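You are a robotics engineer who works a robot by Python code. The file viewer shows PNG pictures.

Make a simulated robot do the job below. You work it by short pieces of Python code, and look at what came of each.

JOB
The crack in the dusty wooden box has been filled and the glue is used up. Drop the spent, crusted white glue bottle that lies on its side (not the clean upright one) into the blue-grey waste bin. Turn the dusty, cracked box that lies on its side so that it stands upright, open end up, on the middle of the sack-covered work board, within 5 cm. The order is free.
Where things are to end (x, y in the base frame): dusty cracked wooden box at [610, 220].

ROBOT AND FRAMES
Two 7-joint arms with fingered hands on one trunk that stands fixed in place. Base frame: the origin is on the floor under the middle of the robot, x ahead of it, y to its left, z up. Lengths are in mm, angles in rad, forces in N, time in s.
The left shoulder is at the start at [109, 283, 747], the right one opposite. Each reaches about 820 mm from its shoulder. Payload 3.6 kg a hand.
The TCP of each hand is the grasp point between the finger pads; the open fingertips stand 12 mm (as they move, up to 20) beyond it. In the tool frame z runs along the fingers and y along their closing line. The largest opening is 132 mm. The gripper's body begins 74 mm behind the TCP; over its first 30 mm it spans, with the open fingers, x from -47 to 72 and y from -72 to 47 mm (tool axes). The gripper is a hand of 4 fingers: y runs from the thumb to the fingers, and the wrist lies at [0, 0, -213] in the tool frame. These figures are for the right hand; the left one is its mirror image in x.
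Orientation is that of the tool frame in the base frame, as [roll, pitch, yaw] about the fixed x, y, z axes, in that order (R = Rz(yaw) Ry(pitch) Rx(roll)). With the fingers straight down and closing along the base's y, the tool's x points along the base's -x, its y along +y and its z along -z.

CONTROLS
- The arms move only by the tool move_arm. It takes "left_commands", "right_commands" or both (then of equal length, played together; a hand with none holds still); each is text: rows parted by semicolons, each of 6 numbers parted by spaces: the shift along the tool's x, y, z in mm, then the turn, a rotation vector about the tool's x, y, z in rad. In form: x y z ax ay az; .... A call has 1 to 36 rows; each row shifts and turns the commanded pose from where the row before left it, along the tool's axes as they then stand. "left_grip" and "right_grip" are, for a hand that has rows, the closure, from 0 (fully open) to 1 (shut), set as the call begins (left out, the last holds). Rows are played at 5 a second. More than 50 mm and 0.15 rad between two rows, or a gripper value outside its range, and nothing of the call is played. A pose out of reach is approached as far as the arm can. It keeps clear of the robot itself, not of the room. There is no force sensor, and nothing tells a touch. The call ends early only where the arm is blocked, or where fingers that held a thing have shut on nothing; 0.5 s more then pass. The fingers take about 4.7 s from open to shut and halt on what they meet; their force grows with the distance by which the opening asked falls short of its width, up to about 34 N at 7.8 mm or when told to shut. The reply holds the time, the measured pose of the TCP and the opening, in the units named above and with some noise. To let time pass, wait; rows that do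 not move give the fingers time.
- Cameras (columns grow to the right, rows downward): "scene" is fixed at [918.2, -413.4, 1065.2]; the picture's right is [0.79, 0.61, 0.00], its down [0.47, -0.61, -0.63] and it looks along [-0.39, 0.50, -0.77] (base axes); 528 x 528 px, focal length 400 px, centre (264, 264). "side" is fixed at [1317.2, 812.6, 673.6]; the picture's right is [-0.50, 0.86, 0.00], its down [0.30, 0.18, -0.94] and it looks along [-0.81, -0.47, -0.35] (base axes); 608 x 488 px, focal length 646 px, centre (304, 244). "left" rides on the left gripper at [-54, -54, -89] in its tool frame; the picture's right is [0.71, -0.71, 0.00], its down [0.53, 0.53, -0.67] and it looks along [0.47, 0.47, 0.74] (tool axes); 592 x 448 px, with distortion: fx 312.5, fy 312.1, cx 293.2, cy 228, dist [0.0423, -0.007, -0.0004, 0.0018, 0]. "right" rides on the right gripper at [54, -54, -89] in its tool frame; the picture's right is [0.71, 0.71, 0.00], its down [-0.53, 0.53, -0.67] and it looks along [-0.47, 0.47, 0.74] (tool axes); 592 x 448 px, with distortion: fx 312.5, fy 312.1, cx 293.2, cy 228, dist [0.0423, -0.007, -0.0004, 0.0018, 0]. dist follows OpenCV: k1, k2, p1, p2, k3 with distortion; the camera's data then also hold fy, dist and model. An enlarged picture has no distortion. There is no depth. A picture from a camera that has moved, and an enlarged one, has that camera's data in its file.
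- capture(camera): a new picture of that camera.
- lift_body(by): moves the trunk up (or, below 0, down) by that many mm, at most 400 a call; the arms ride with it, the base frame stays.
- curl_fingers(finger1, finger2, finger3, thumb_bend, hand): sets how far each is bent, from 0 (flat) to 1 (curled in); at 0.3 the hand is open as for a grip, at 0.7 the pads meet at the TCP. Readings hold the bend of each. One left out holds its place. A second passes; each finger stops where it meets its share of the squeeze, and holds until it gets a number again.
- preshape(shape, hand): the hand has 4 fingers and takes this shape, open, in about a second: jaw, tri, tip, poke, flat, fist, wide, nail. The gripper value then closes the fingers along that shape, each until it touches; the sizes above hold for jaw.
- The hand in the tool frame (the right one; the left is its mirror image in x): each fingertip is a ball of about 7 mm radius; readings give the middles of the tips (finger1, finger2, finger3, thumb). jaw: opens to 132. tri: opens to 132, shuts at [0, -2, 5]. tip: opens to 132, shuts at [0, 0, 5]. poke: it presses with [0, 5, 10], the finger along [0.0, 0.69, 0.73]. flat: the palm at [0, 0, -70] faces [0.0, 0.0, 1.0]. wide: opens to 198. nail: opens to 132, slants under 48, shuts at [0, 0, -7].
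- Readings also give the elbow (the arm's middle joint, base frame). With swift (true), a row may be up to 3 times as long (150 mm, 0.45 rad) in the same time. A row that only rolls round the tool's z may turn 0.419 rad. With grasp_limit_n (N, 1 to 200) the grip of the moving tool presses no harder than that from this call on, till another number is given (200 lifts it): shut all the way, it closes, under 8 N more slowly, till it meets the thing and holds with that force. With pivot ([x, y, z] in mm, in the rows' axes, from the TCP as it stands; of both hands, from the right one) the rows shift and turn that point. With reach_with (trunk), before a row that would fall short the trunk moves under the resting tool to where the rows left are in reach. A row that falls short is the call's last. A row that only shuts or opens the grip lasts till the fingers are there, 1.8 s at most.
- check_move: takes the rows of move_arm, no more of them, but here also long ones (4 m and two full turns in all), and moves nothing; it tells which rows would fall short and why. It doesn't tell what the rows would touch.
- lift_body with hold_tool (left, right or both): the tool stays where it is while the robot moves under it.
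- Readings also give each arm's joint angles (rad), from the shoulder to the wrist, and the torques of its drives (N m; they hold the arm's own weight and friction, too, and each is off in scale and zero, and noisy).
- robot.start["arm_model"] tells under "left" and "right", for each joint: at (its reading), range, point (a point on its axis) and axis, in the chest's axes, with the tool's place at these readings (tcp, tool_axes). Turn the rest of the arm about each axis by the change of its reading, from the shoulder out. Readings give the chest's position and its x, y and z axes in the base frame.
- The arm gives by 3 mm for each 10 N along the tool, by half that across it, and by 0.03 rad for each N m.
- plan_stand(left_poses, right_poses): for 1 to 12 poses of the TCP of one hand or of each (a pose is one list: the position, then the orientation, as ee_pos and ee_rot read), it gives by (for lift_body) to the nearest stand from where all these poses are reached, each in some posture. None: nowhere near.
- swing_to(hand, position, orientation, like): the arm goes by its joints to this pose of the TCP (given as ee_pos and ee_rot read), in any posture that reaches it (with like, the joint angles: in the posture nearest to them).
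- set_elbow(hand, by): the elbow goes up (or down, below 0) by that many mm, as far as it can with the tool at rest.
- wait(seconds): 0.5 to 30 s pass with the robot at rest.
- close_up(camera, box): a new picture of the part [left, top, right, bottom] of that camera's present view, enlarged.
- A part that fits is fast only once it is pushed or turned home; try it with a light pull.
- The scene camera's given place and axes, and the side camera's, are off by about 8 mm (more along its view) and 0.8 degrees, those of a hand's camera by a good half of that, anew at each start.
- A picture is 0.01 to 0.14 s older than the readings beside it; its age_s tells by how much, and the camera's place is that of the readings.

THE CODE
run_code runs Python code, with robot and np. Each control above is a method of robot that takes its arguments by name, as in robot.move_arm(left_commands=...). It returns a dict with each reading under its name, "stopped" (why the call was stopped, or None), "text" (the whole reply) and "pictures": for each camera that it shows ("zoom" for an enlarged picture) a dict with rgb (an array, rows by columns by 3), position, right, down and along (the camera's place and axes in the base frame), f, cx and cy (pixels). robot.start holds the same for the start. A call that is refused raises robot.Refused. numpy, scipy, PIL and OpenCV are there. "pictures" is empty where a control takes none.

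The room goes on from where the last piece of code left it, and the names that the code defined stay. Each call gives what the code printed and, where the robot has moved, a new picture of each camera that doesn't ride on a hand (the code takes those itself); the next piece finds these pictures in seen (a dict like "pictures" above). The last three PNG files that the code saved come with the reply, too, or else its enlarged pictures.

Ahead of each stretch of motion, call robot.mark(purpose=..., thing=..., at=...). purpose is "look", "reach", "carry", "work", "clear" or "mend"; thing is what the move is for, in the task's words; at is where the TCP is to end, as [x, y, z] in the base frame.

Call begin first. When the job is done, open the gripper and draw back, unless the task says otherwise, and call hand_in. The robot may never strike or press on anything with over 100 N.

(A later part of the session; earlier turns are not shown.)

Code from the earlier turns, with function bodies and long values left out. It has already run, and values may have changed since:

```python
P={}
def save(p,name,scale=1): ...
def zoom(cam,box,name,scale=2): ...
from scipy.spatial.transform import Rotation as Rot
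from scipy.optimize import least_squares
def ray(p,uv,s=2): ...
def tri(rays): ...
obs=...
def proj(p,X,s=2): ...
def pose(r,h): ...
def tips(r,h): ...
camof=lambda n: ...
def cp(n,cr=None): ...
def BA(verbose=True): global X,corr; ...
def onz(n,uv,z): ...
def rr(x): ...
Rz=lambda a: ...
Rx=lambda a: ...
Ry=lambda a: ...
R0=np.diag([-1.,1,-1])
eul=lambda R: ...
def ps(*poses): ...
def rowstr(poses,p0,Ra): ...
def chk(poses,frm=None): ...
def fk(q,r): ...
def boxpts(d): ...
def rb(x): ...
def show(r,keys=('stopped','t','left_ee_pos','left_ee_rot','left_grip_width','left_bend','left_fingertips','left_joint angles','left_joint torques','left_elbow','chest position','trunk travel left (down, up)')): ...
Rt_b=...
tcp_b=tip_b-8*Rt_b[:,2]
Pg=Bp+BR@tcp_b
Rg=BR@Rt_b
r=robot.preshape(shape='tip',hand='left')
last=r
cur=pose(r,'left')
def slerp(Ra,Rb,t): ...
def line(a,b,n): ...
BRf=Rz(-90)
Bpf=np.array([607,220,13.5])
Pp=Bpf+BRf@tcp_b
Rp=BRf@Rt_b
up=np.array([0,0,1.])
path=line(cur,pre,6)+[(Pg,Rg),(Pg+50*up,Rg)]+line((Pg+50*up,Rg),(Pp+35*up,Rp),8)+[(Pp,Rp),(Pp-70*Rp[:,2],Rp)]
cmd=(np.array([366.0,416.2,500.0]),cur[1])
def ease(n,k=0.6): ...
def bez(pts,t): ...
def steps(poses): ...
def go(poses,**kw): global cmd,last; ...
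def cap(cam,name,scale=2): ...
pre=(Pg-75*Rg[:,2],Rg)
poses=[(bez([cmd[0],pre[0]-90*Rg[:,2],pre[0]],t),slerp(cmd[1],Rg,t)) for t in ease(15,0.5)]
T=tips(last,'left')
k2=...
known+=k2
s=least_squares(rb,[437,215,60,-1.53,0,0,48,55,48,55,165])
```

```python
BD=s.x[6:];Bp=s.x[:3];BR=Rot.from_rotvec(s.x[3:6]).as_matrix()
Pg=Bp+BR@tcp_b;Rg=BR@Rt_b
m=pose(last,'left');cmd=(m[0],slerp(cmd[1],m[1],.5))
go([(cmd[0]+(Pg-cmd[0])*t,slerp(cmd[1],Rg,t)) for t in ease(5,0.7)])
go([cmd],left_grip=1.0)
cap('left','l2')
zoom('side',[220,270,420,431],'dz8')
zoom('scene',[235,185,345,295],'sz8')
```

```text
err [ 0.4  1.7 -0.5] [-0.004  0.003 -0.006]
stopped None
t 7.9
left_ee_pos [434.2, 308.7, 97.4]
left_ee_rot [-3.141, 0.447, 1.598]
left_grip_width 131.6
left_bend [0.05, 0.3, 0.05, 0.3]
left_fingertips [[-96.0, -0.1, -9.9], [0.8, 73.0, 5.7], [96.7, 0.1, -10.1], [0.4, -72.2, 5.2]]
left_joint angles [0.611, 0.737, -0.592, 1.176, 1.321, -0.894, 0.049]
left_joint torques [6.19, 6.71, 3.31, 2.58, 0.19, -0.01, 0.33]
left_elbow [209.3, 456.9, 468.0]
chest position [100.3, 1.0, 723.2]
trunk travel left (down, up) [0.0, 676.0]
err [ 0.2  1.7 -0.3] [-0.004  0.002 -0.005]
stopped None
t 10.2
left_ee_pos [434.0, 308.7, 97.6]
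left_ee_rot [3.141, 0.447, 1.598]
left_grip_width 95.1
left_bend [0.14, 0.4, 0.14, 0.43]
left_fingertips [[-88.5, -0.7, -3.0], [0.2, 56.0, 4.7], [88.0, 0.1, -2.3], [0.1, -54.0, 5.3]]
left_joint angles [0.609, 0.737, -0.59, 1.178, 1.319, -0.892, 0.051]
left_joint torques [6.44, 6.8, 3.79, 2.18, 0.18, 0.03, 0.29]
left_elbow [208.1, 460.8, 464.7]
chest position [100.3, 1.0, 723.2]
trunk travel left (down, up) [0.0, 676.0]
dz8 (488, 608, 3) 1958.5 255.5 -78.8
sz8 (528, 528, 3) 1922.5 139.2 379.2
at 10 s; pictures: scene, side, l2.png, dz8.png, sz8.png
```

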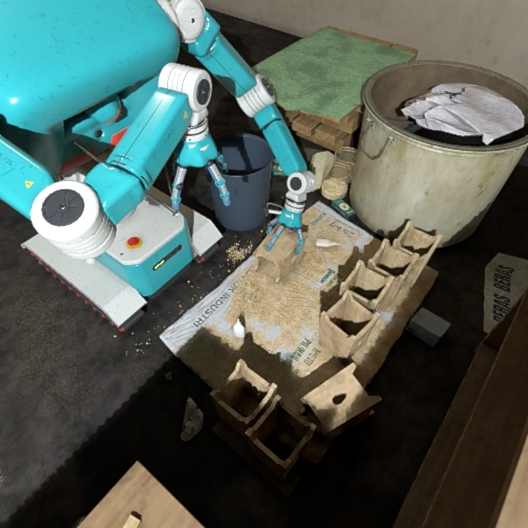

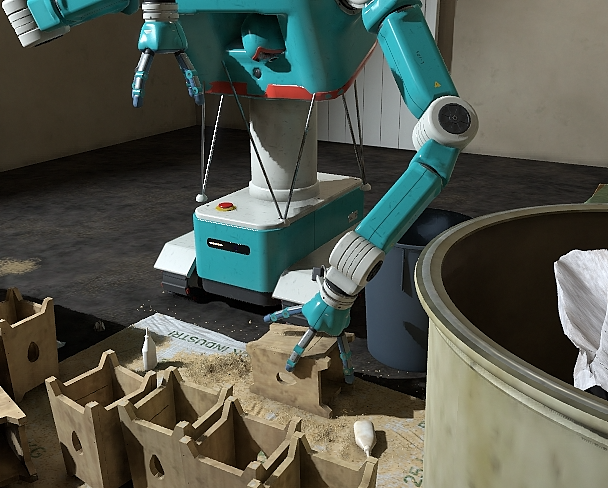

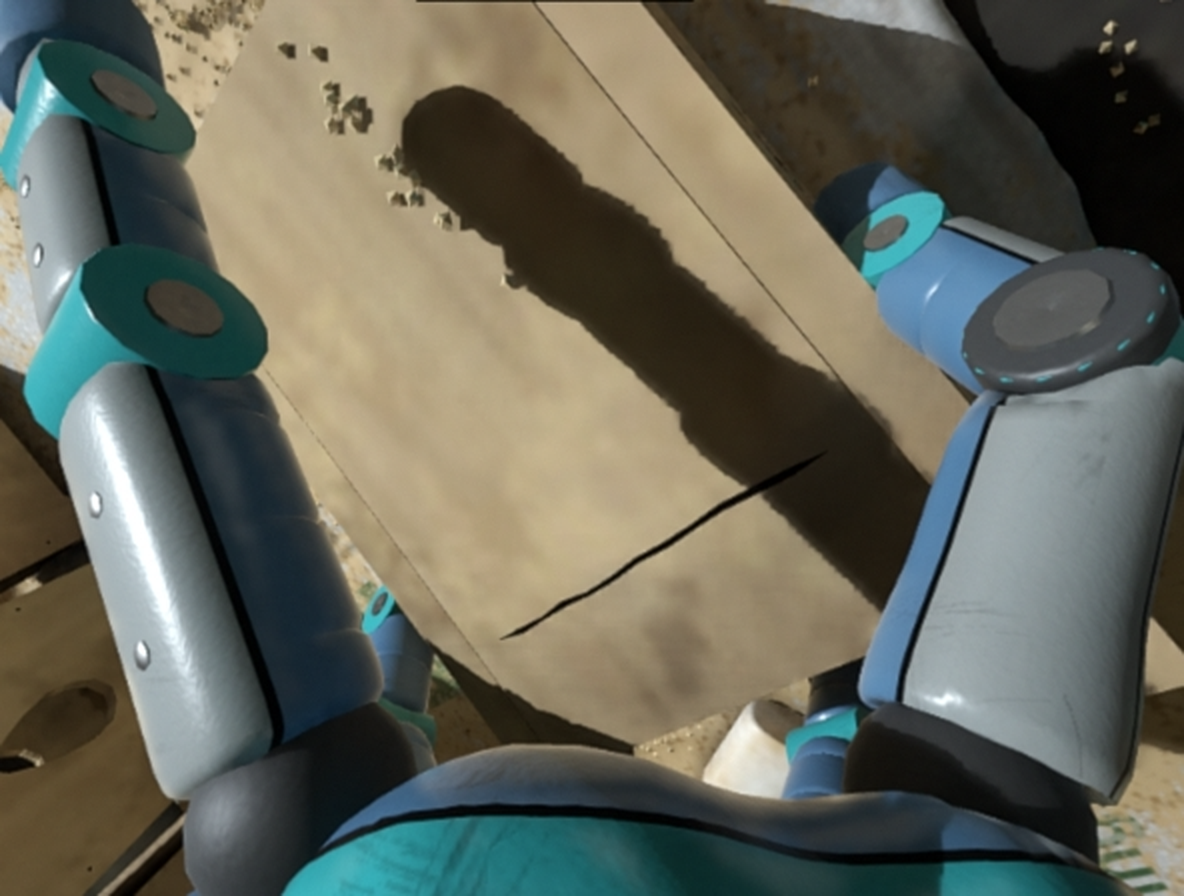

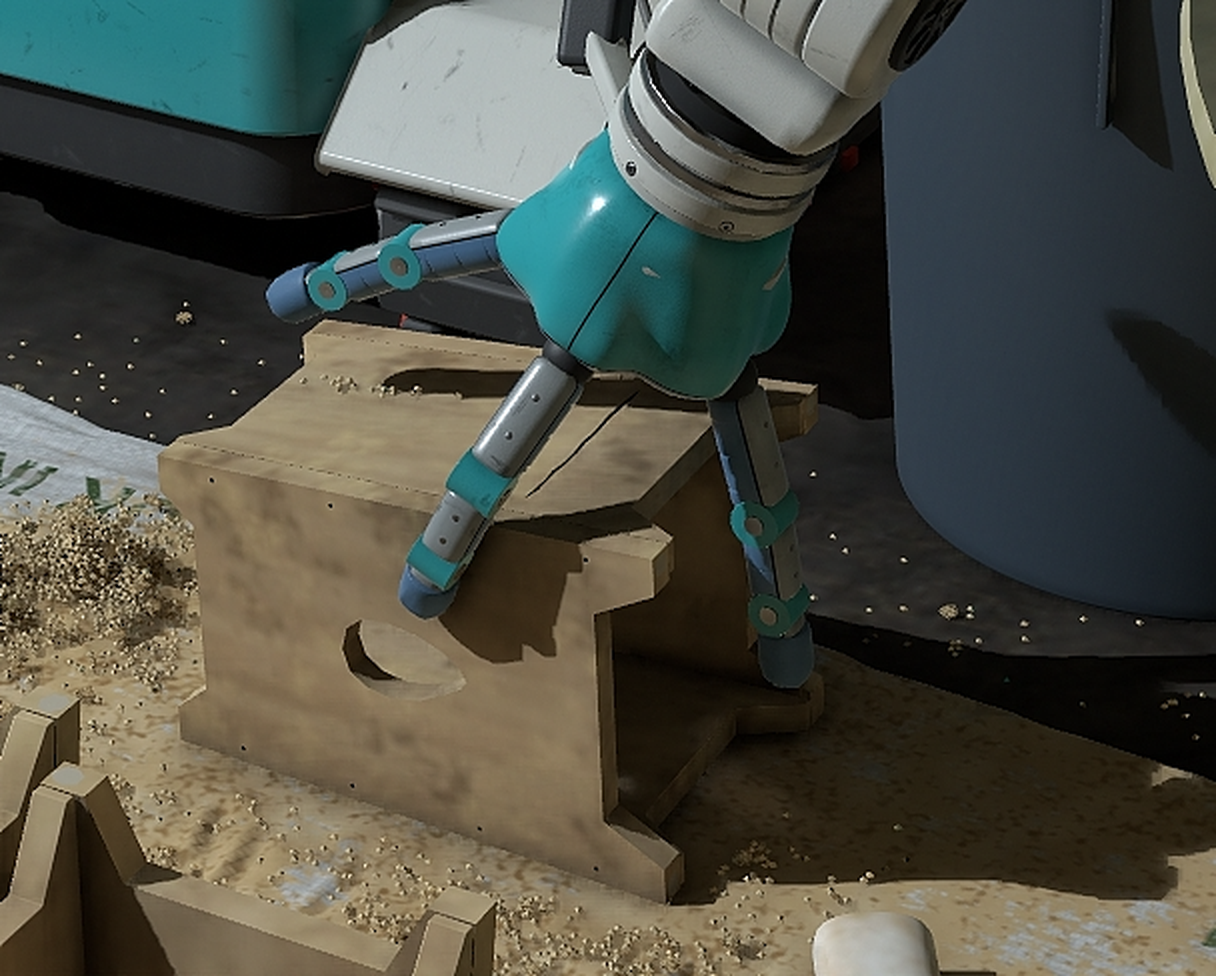

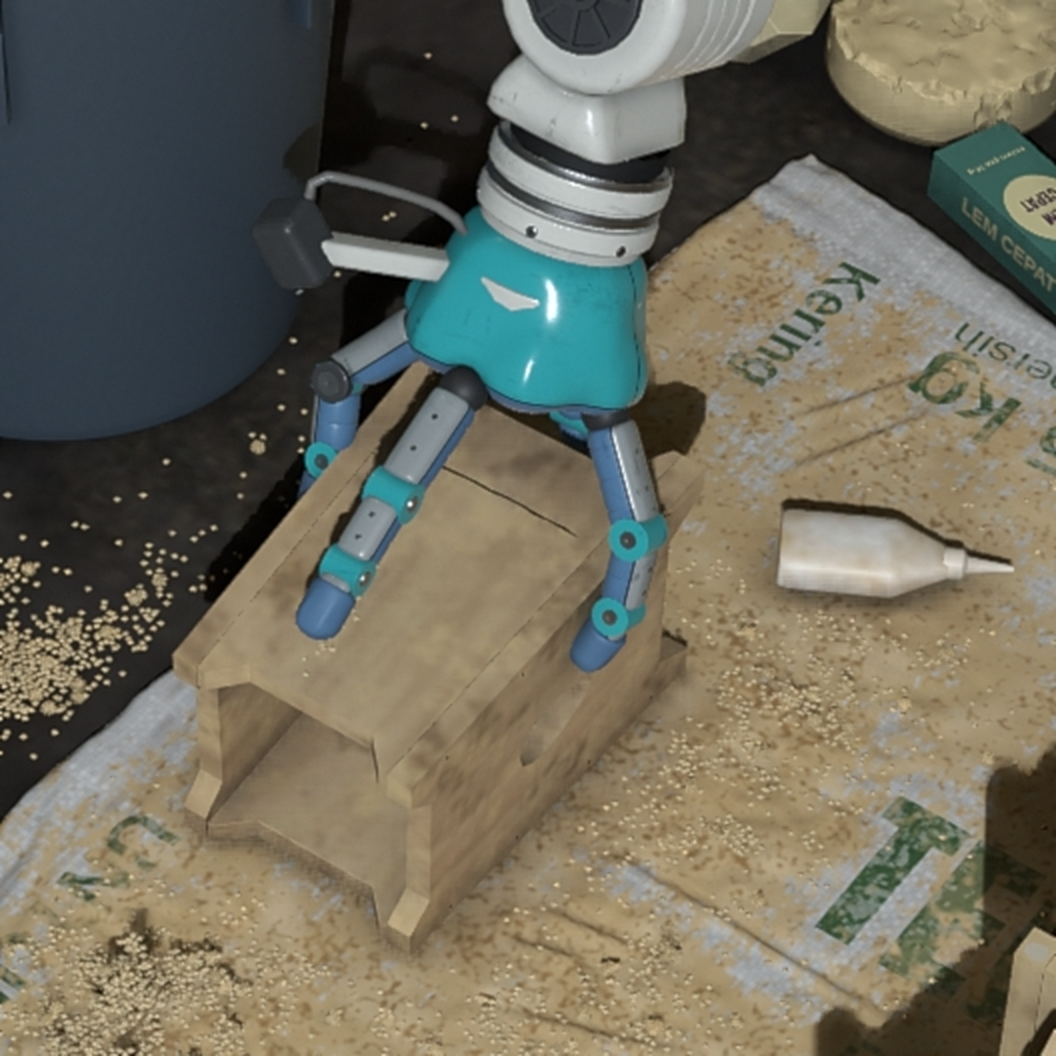

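```python
r=robot.curl_fingers(finger1=0.36,hand='left');last=r;show(r)
for t in tips(r,'left'): print((BR.T@(t-Bp)).round(1))
cap('left','l3')
zoom('side',[220,270,420,431],'dz9')
```

```text
stopped None
t 11.2
left_ee_pos [434.1, 308.8, 97.5]
left_ee_rot [3.141, 0.447, 1.598]
left_grip_width 71.3
left_bend [0.33, 0.4, 0.2, 0.4]
left_fingertips [[-66.6, -0.4, 5.4], [0.2, 56.0, 4.7], [82.9, 0.5, 1.7], [0.1, -54.0, 5.3]]
left_joint angles [0.611, 0.737, -0.59, 1.178, 1.319, -0.892, 0.049]
left_joint torques [6.69, 6.5, 3.64, 2.35, 0.25, -0.08, 0.31]
left_elbow [208.1, 460.8, 464.7]
chest position [100.3, 1.1, 723.2]
trunk travel left (down, up) [0.0, 676.0]
[ -0.3 -59.9  34.3]
[ 56.3 -28.8  93.2]
[  1.2   7.6 167.8]
[-53.7 -28.5  93.4]
dz9 (488, 608, 3) 1958.5 255.5 -78.8
at 11 s; pictures: scene, side, l3.png, dz9.png
```

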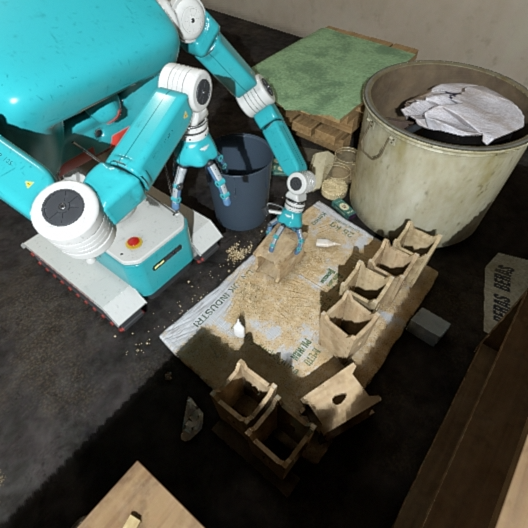

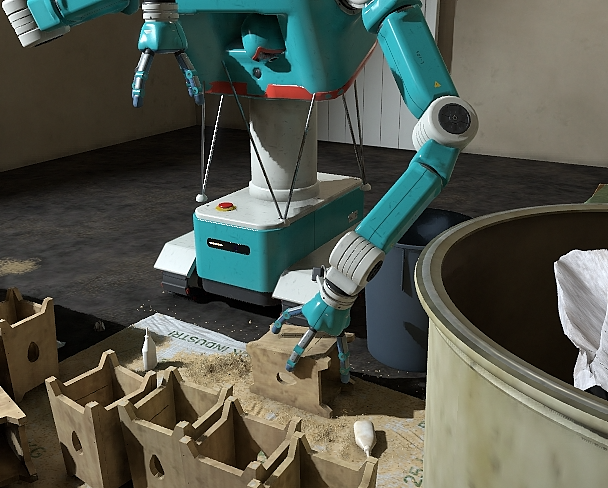

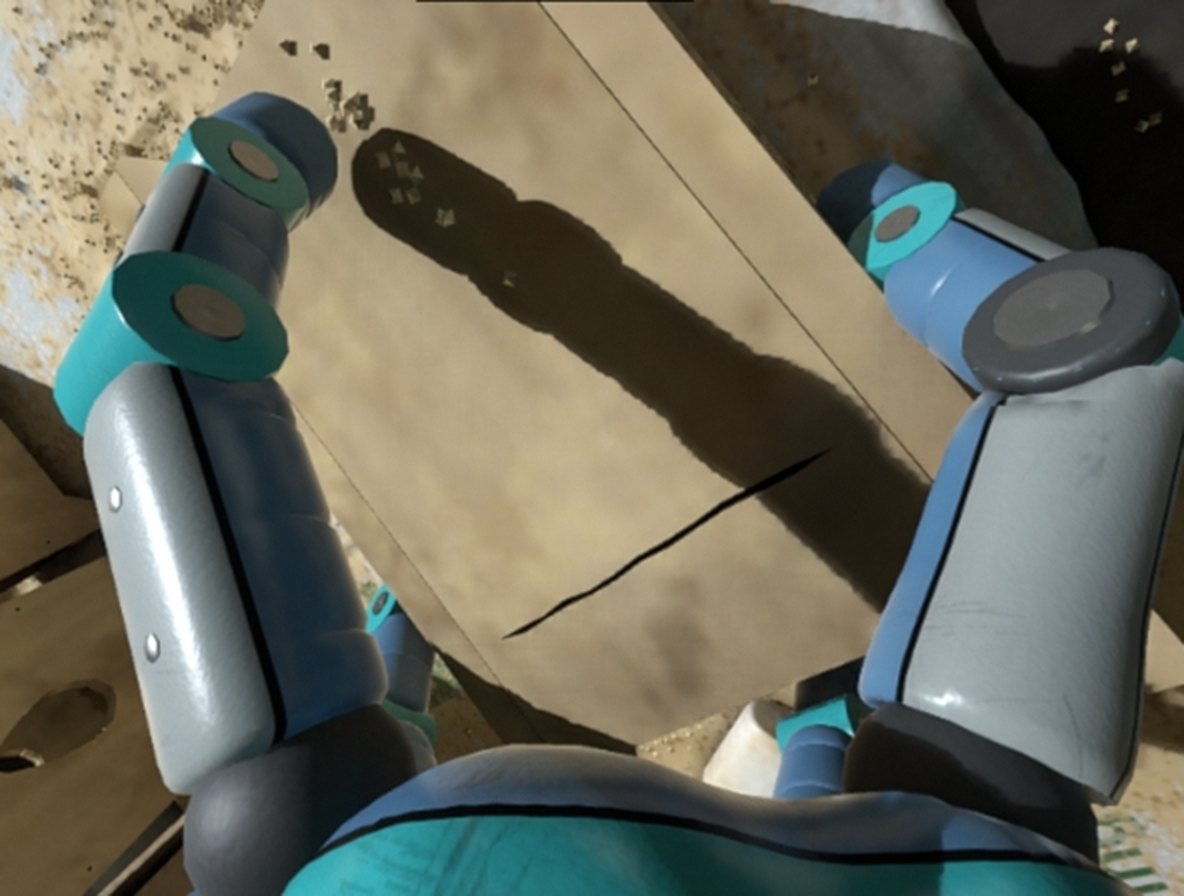

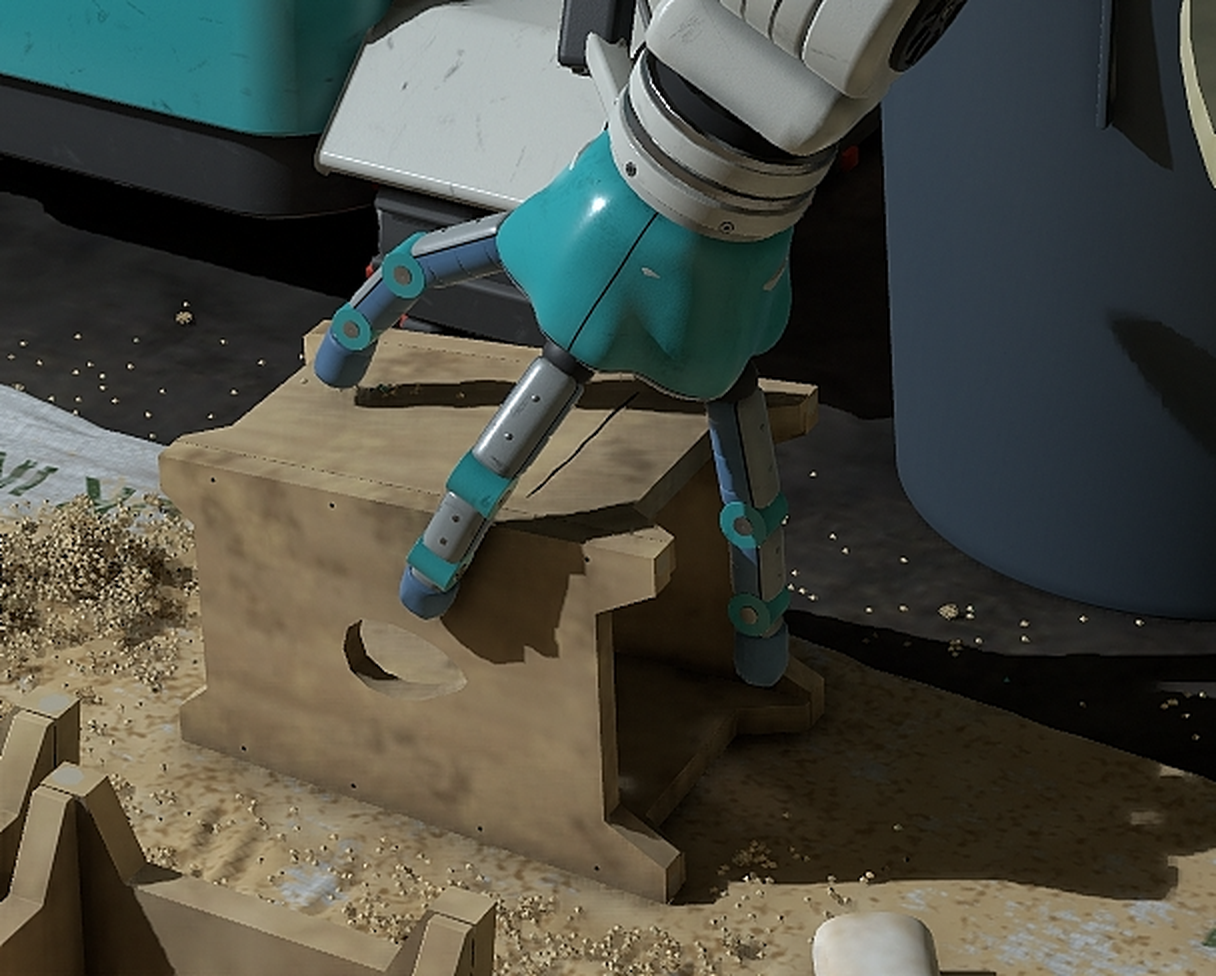

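```python
m=pose(last,'left')
Rtb=BR.T@m[1]; ptb=BR.T@(m[0]-Bp)   # tool in box frame
Bpf=np.array([608,220,13.0]);Pp=Bpf+BRf@ptb;Rp=BRf@Rtb;print(Pp)
robot.mark(purpose='carry',thing='dusty cracked wooden box',at=[float(v) for v in Pp.round()])
cmd=m
go([(cmd[0]+up*35*t,cmd[1]) for t in ease(4,0.8)])
cap('left','l4')
zoom('side',[220,270,420,431],'dz10')
```

```text
[574.864 219.657 108.563]
err [ 1.6 -0.1  1.1] [0.001 0.001 0.   ]
stopped None
t 12.5
left_ee_pos [435.7, 308.7, 133.6]
left_ee_rot [-3.141, 0.446, 1.599]
left_grip_width 70.9
left_bend [0.34, 0.4, 0.2, 0.4]
left_fingertips [[-65.9, 0.5, 5.1], [0.2, 56.0, 4.7], [82.0, -0.5, 0.7], [0.1, -54.0, 5.3]]
left_joint angles [0.579, 0.815, -0.572, 1.349, 1.292, -0.939, 0.173]
left_joint torques [6.48, 7.27, 4.29, 2.52, 0.39, 0.01, 0.23]
left_elbow [201.5, 480.8, 481.6]
chest position [100.3, 1.1, 723.2]
trunk travel left (down, up) [0.0, 676.0]
dz10 (488, 608, 3) 1958.5 255.5 -78.8
at 13 s; pictures: scene, side, l4.png, dz10.png
```

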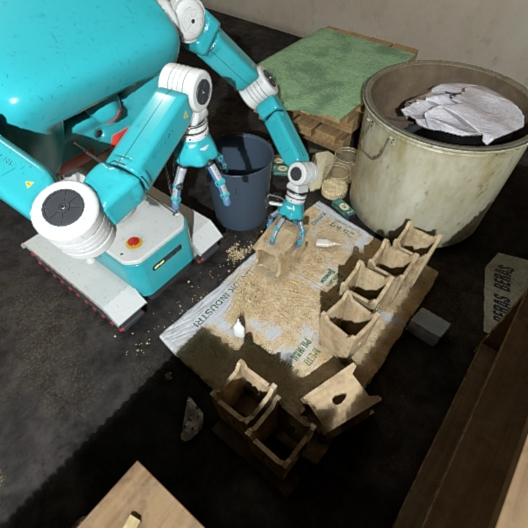

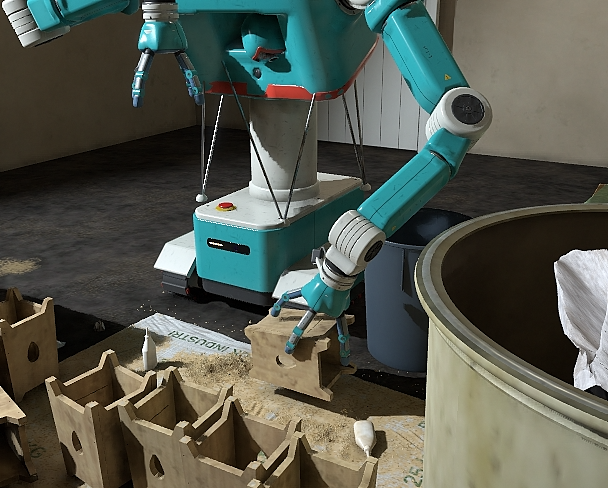

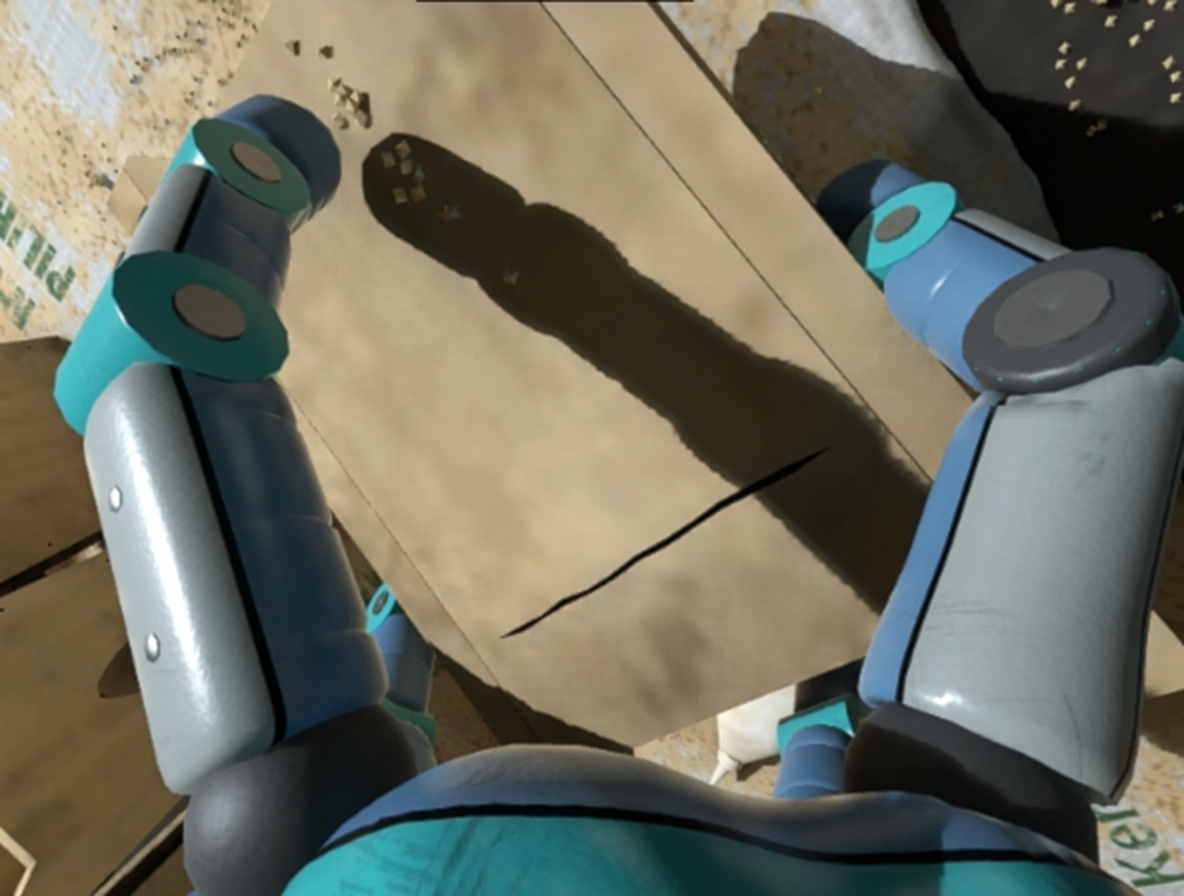

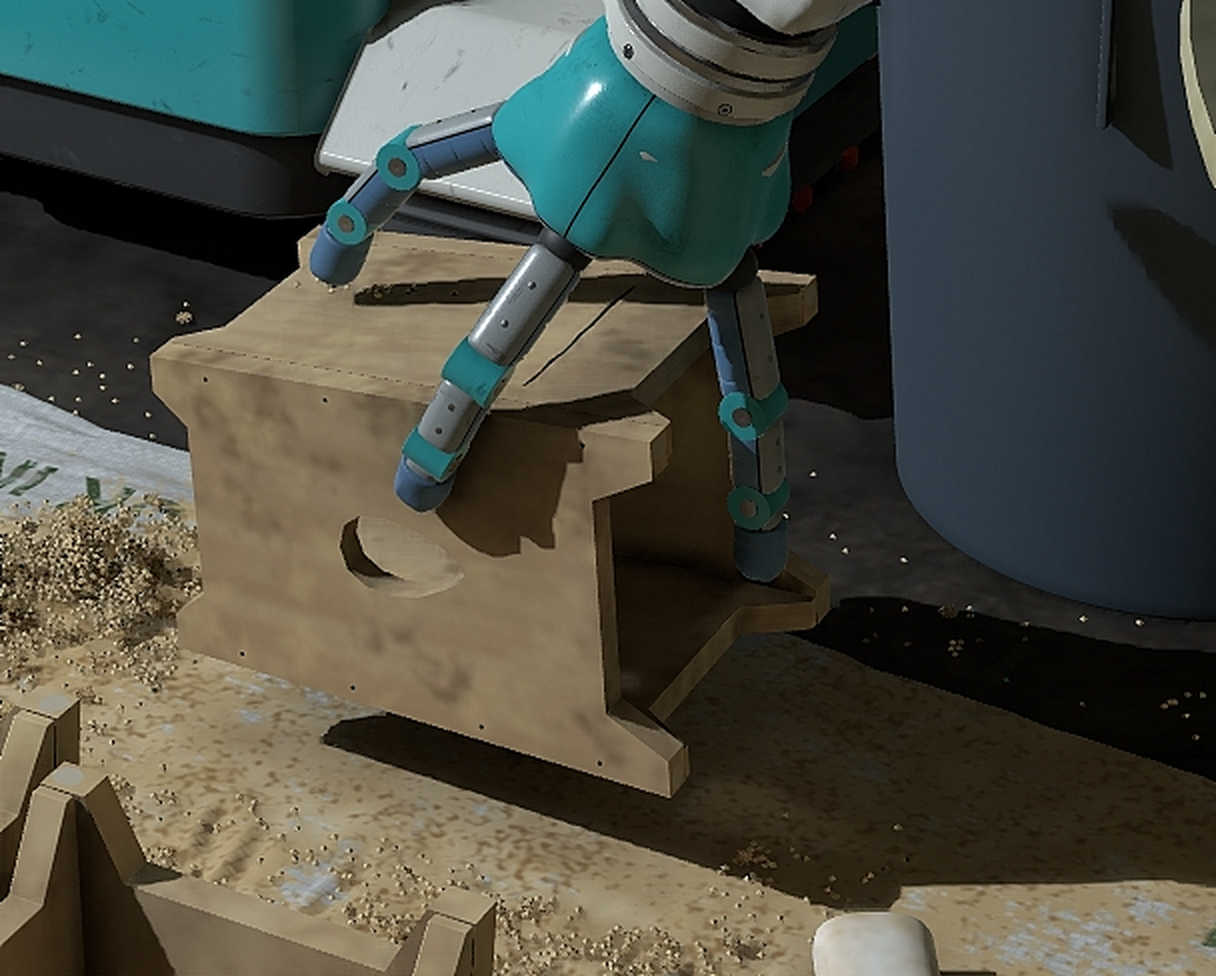

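```python
m=pose(last,'left');cmd=((cmd[0]+m[0])/2,cmd[1])
Bc=np.array(list(boxpts(BD).values()))
def boxw(p,R): return np.array([p+R@Rtb.T@(b-ptb) for b in Bc])
end=Pp+np.array([-6,0,24.])
poses=[(bez([cmd[0],cmd[0]+[20,-25,35],end+[-55,10,25],end],t),slerp(cmd[1],Rp,t)) for t in ease(22,0.6)]
print(steps(poses))
for p,R in poses:
    W=boxw(p,R);print(p.round(),W.min(0).round(),W.max(0).round(),(p-213*R[:,2]).round(),(p+R@[-70,-70,-100]).round())
print(chk(poses,cmd))
```

```text
(np.float64(11.113984205368672), 0.12700533520846108)
[436. 307. 135.] [380. 211.  47.] [493. 383. 163.] [431. 394. 329.] [363. 284. 253.]
[438. 305. 138.] [383. 207.  46.] [500. 384. 170.] [430. 386. 335.] [361. 281. 253.]
[441. 302. 141.] [385. 202.  43.] [508. 387. 178.] [428. 376. 340.] [358. 277. 252.]
[444. 299. 144.] [384. 197.  41.] [518. 389. 186.] [425. 364. 346.] [355. 272. 250.]
[448. 294. 147.] [384. 191.  38.] [529. 390. 195.] [422. 350. 351.] [352. 268. 246.]
[453. 290. 150.] [385. 185.  35.] [542. 391. 203.] [419. 335. 355.] [350. 263. 242.]
[458. 284. 152.] [388. 178.  32.] [555. 390. 212.] [415. 319. 357.] [348. 259. 236.]
[465. 278. 154.] [392. 172.  29.] [568. 388. 220.] [410. 303. 358.] [348. 256. 229.]
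[472. 272. 155.] [399. 167.  26.] [581. 385. 226.] [405. 287. 357.] [349. 253. 221.]
[480. 265. 155.] [407. 162.  23.] [594. 379. 231.] [400. 271. 353.] [352. 252. 212.]
[489. 259. 155.] [417. 159.  22.] [606. 373. 235.] [395. 257. 347.] [356. 251. 202.]
[498. 252. 154.] [429. 156.  21.] [617. 364. 237.] [390. 245. 338.] [362. 252. 191.]
[507. 246. 153.] [443. 155.  21.] [626. 354. 237.] [386. 234. 328.] [369. 254. 180.]
[516. 240. 151.] [457. 155.  21.] [634. 344. 236.] [383. 226. 317.] [378. 257. 170.]
[525. 236. 149.] [472. 155.  23.] [641. 333. 233.] [381. 220. 305.] [387. 261. 160.]
[534. 231. 146.] [487. 157.  24.] [646. 322. 229.] [379. 216. 292.] [397. 265. 151.]
[542. 228. 144.] [502. 159.  27.] [650. 312. 224.] [378. 214. 280.] [407. 270. 143.]
[549. 225. 141.] [515. 162.  29.] [653. 302. 219.] [378. 214. 268.] [417. 274. 136.]
[555. 223. 138.] [528. 164.  31.] [655. 293. 214.] [379. 214. 257.] [426. 279. 130.]
[561. 221. 136.] [539. 167.  33.] [656. 286. 209.] [379. 216. 247.] [435. 283. 125.]
[565. 220. 134.] [544. 167.  35.] [657. 280. 205.] [380. 217. 240.] [442. 287. 121.]
[569. 220. 133.] [547. 165.  37.] [657. 275. 202.] [381. 219. 233.] [448. 290. 119.]
every row is in reach
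left fingertips at the last pose, as now bent (base frame): [[543.0, 220.0, 72.0], [574.0, 163.0, 130.0], [609.0, 219.0, 204.0], [574.0, 273.0, 130.0]]
at 13 s; pictures: scene, side
```

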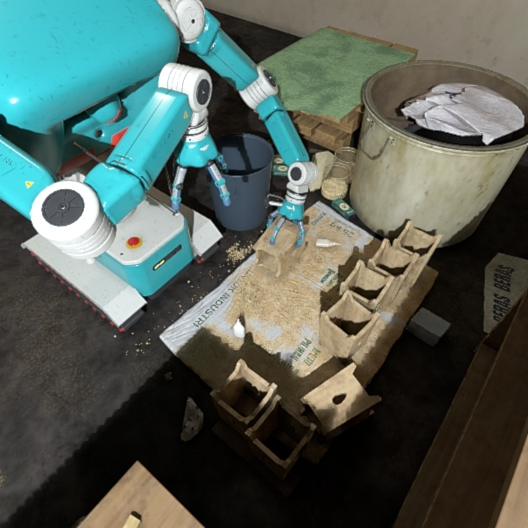

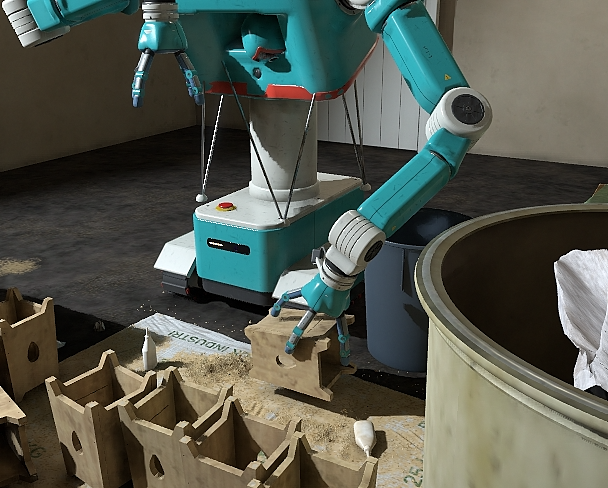

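```python
poses=[(bez([cmd[0],cmd[0]+[20,-20,65],end+[-55,12,55],end],t),slerp(cmd[1],Rp,t)) for t in ease(22,0.6)]
print(steps(poses),min(boxw(p,R)[:,2].min() for p,R in poses[:-3]))
go(poses)
cap('left','l5')
zoom('side',[100,290,320,467],'dz11')
zoom('scene',[265,230,375,340],'sz11')
```

```text
(np.float64(11.438066058815549), 0.12700533520846108) 38.00103668506382
err [1.4 0.2 1.1] [-0.    -0.002 -0.   ]
stopped None
t 17.5
left_ee_pos [570.3, 219.9, 133.7]
left_ee_rot [-3.131, -1.08, -0.008]
left_grip_width 70.9
left_bend [0.34, 0.4, 0.2, 0.4]
left_fingertips [[-65.9, 0.5, 5.1], [0.2, 56.0, 4.7], [82.0, -0.5, 0.7], [0.1, -54.0, 5.3]]
left_joint angles [0.813, 0.503, -1.157, 1.094, -0.909, -0.813, 0.522]
left_joint torques [8.93, 2.56, 2.92, 2.5, -0.64, -0.44, 0.29]
left_elbow [249.6, 375.8, 439.4]
chest position [100.3, 1.0, 723.3]
trunk travel left (down, up) [0.0, 676.0]
dz11 (488, 608, 3) 1781.5 563.2 -126.8
sz11 (528, 528, 3) 1922.5 -4.8 163.2
at 17 s; pictures: scene, side, l5.png, dz11.png, sz11.png
```

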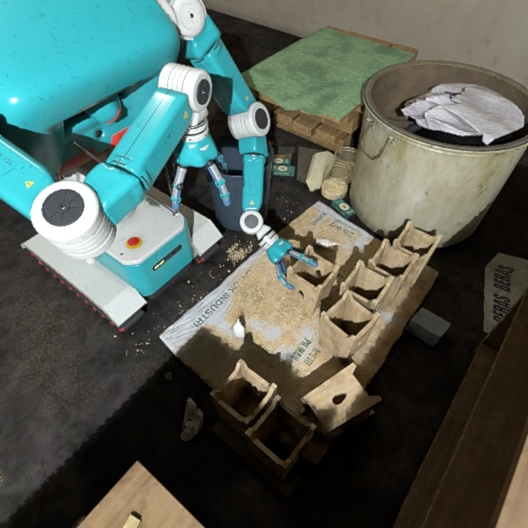

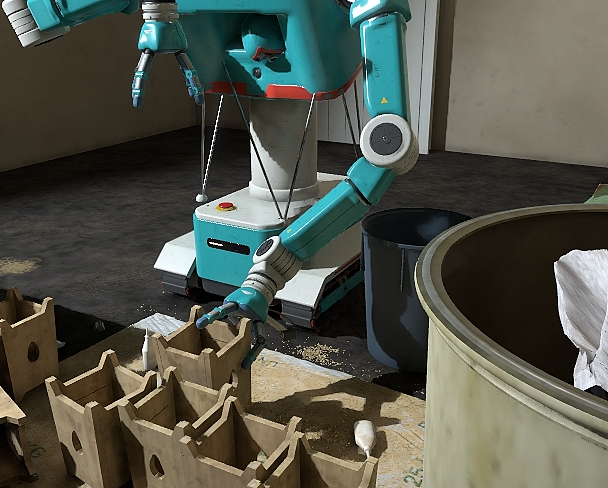

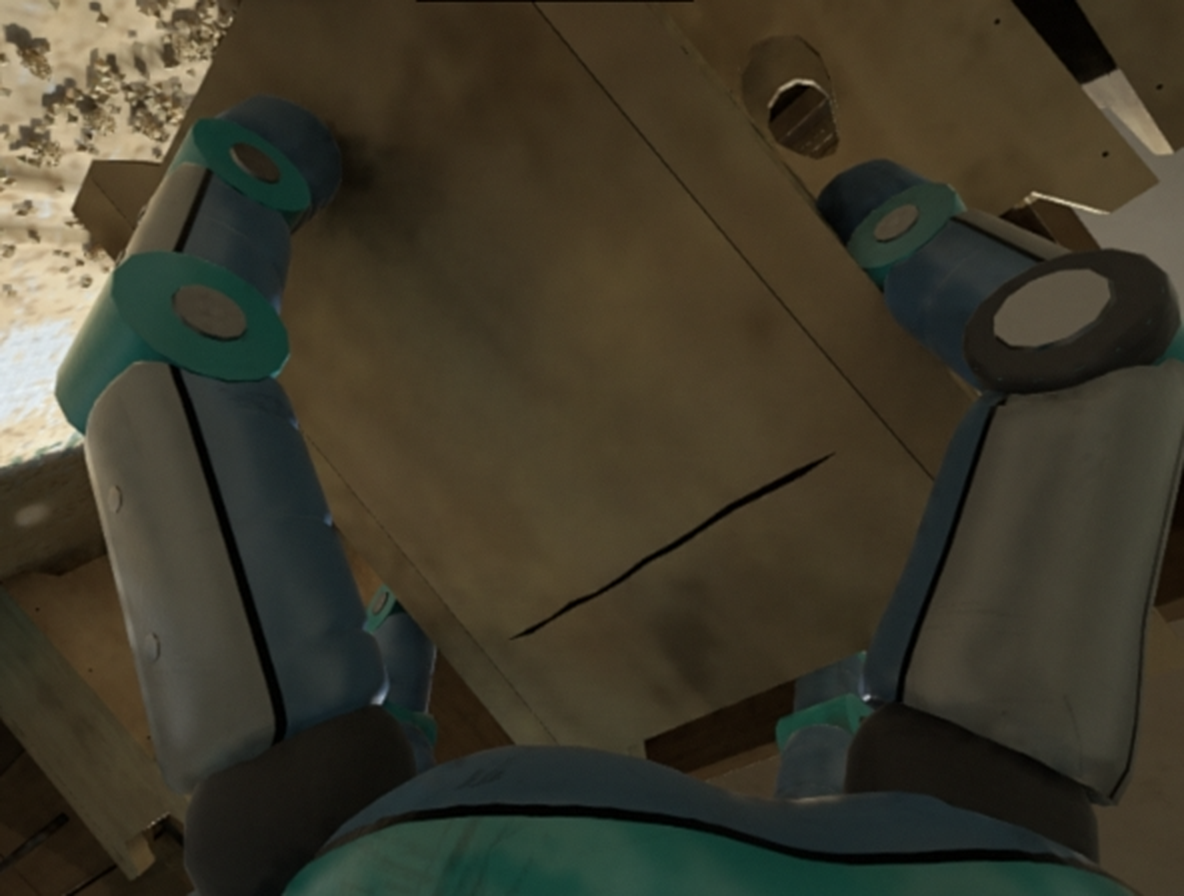

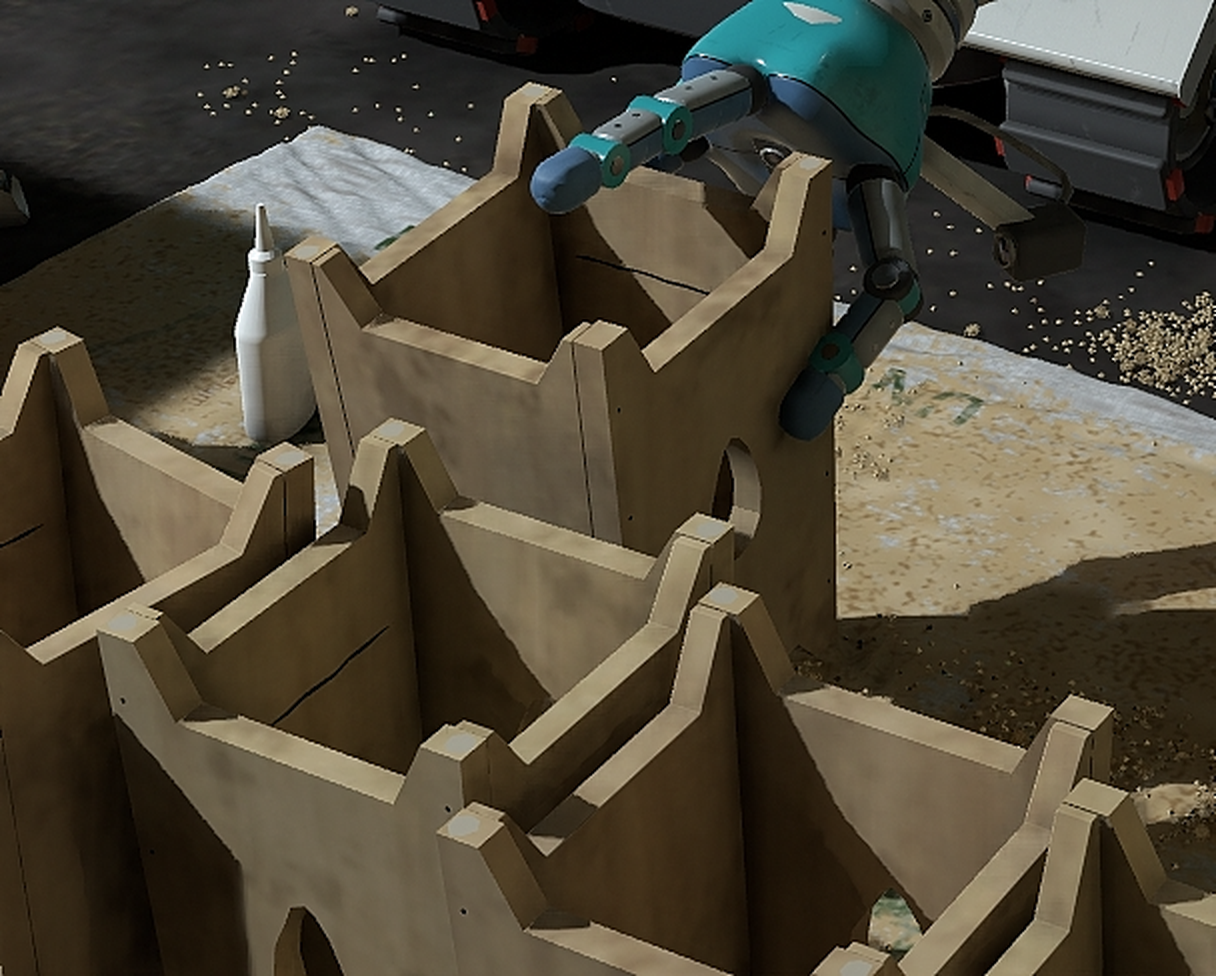

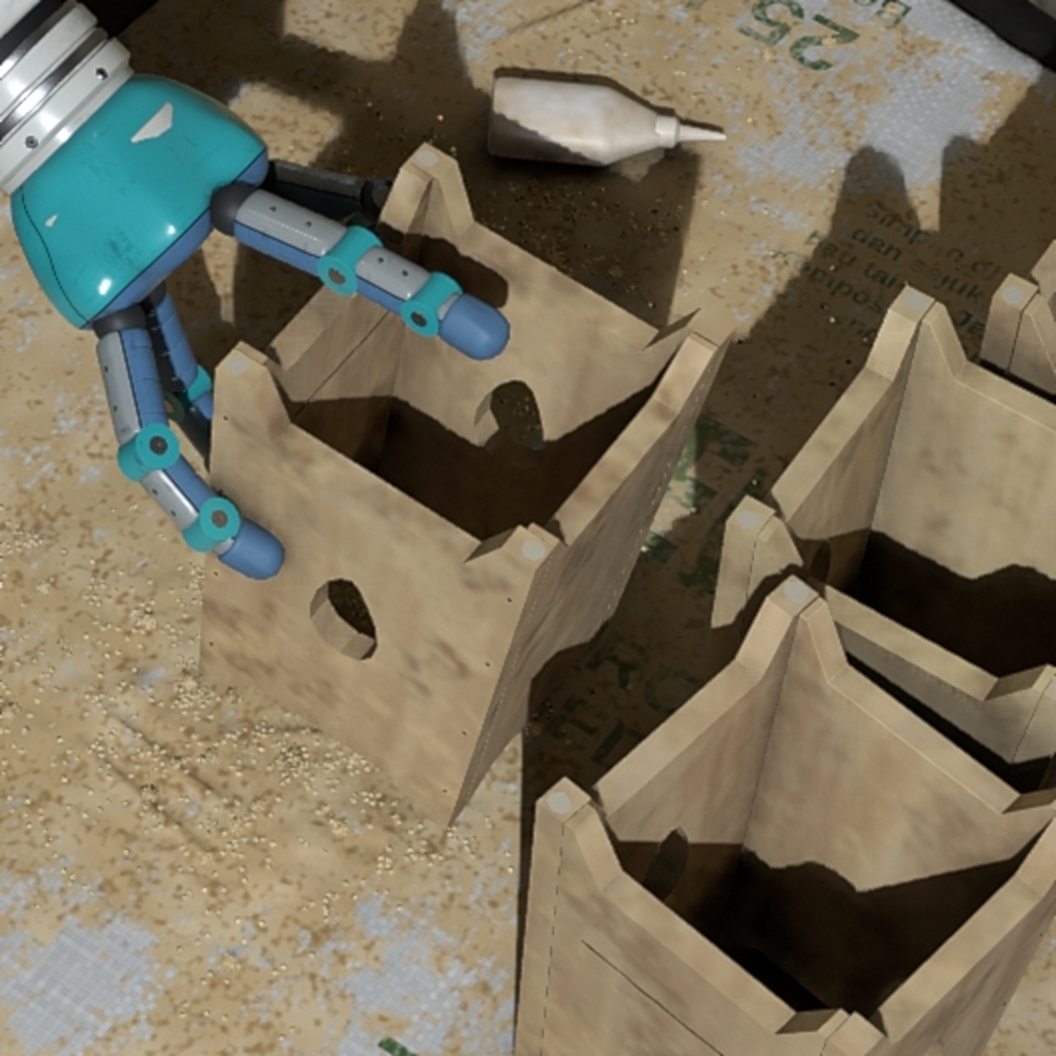

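```python
def fitbox(bo,p0,R0_):
    B=boxpts(BD)
    def f(x):
        R=Rot.from_rotvec(x[3:6]).as_matrix()@R0_;r=[]
        for k,o in bo.items():
            Xw=x[:3]+R@np.array(B[k])
            for n,uv in o:
                oo,d=ray(cp(n),uv); r+=list(np.cross(Xw-oo,d))
        return r
    s=least_squares(f,np.r_[p0,0,0,0],loss='soft_l1');print(s.x[:3],np.degrees(s.x[3:]),np.linalg.norm(s.fun.reshape(-1,3),axis=1).round(1))
    return s.x[:3],Rot.from_rotvec(s.x[3:6]).as_matrix()@R0_
bp,bR=fitbox({'D':[('sz11',(215,368)),('dz11',(531,82))],'C':[('sz11',(427,141)),('dz11',(832,160))],'G':[('sz11',(541,567)),('dz11',(285,254))],'H':[('sz11',(733,330)),('dz11',(603,347))],'F':[('sz11',(447,830))],'B':[('sz11',(199,675)),('l5',(72,213))]},[600,220,37],BRf)
for k,v in boxpts(BD).items(): print(k,(bp+bR@np.array(v)).round(1))
m=pose(last,'left');Rtb=bR.T@m[1];ptb=bR.T@(m[0]-bp)
Bpf=np.array([609,220,12.3]);Pp=Bpf+BRf@ptb;Rp=BRf@Rtb;print(Pp,Rp)
print(chk([(Pp,Rp)],m))
```

```text
[597.837 219.871  35.499] [-0.02   3.392  0.796] [0.3 0.5 1.2 0.4 0.9 0.1 1.8 0.8 0.9 1.3 1.1]
A [550.3 267.5  38.3]
B [551.6 171.   38.3]
C [551.9 274.1 203.3]
D [553.4 164.4 203.3]
E [644.1 268.8  32.7]
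F [645.4 172.3  32.7]
G [663.3 165.9 196.8]
H [661.8 275.6 196.8]
[575.704 220.418 108.7  ] [[ 0.418 -0.012  0.908]
 [-0.01  -1.    -0.009]
 [ 0.908 -0.006 -0.418]]
every row is in reach
left fingertips at the last pose, as now bent (base frame): [[553.0, 220.0, 46.0], [580.0, 164.0, 105.0], [611.0, 219.0, 182.0], [581.0, 274.0, 106.0]]
at 17 s; pictures: scene, side
```

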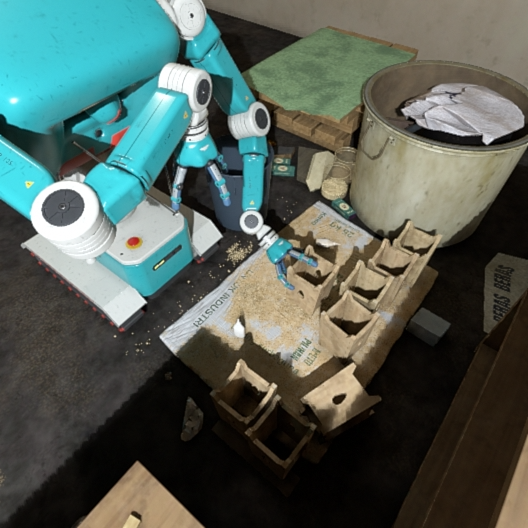

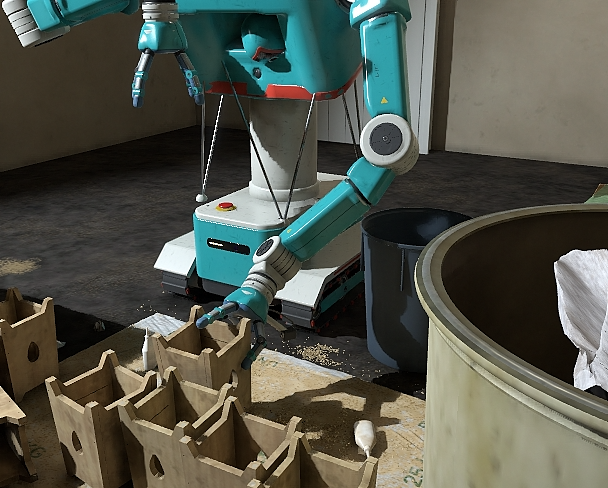

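```python
cmd=m
tgt=Pp+[0,0,-0.7]
poses=[(bez([cmd[0],tgt+[0,0,14],tgt],t),slerp(cmd[1],Rp,min(1,t*1.35))) for t in [0.17,0.42,0.66,0.84,0.95,1.0]]
go(poses)
cap('left','l6')
zoom('side',[100,290,320,467],'dz12')
zoom('scene',[265,230,375,340],'sz12')
```

```text
err [-0.3 -0.9 -0.8] [ 0.003 -0.002  0.005]
stopped None
t 19.1
left_ee_pos [575.4, 219.5, 107.2]
left_ee_rot [-3.12, -1.141, -0.027]
left_grip_width 70.9
left_bend [0.34, 0.4, 0.2, 0.4]
left_fingertips [[-65.9, 0.5, 5.1], [0.2, 56.0, 4.7], [82.0, -0.5, 0.7], [0.1, -54.0, 5.3]]
left_joint angles [0.846, 0.386, -1.201, 0.808, -1.124, -0.791, 0.787]
left_joint torques [8.24, 2.17, 1.73, 1.72, -0.39, -0.24, 0.23]
left_elbow [255.1, 337.8, 433.4]
chest position [100.1, 1.0, 723.4]
trunk travel left (down, up) [0.0, 676.0]
dz12 (488, 608, 3) 1781.5 563.2 -126.8
sz12 (528, 528, 3) 1922.5 -4.8 163.2
at 21 s; pictures: scene, side, l6.png, dz12.png, sz12.png
```

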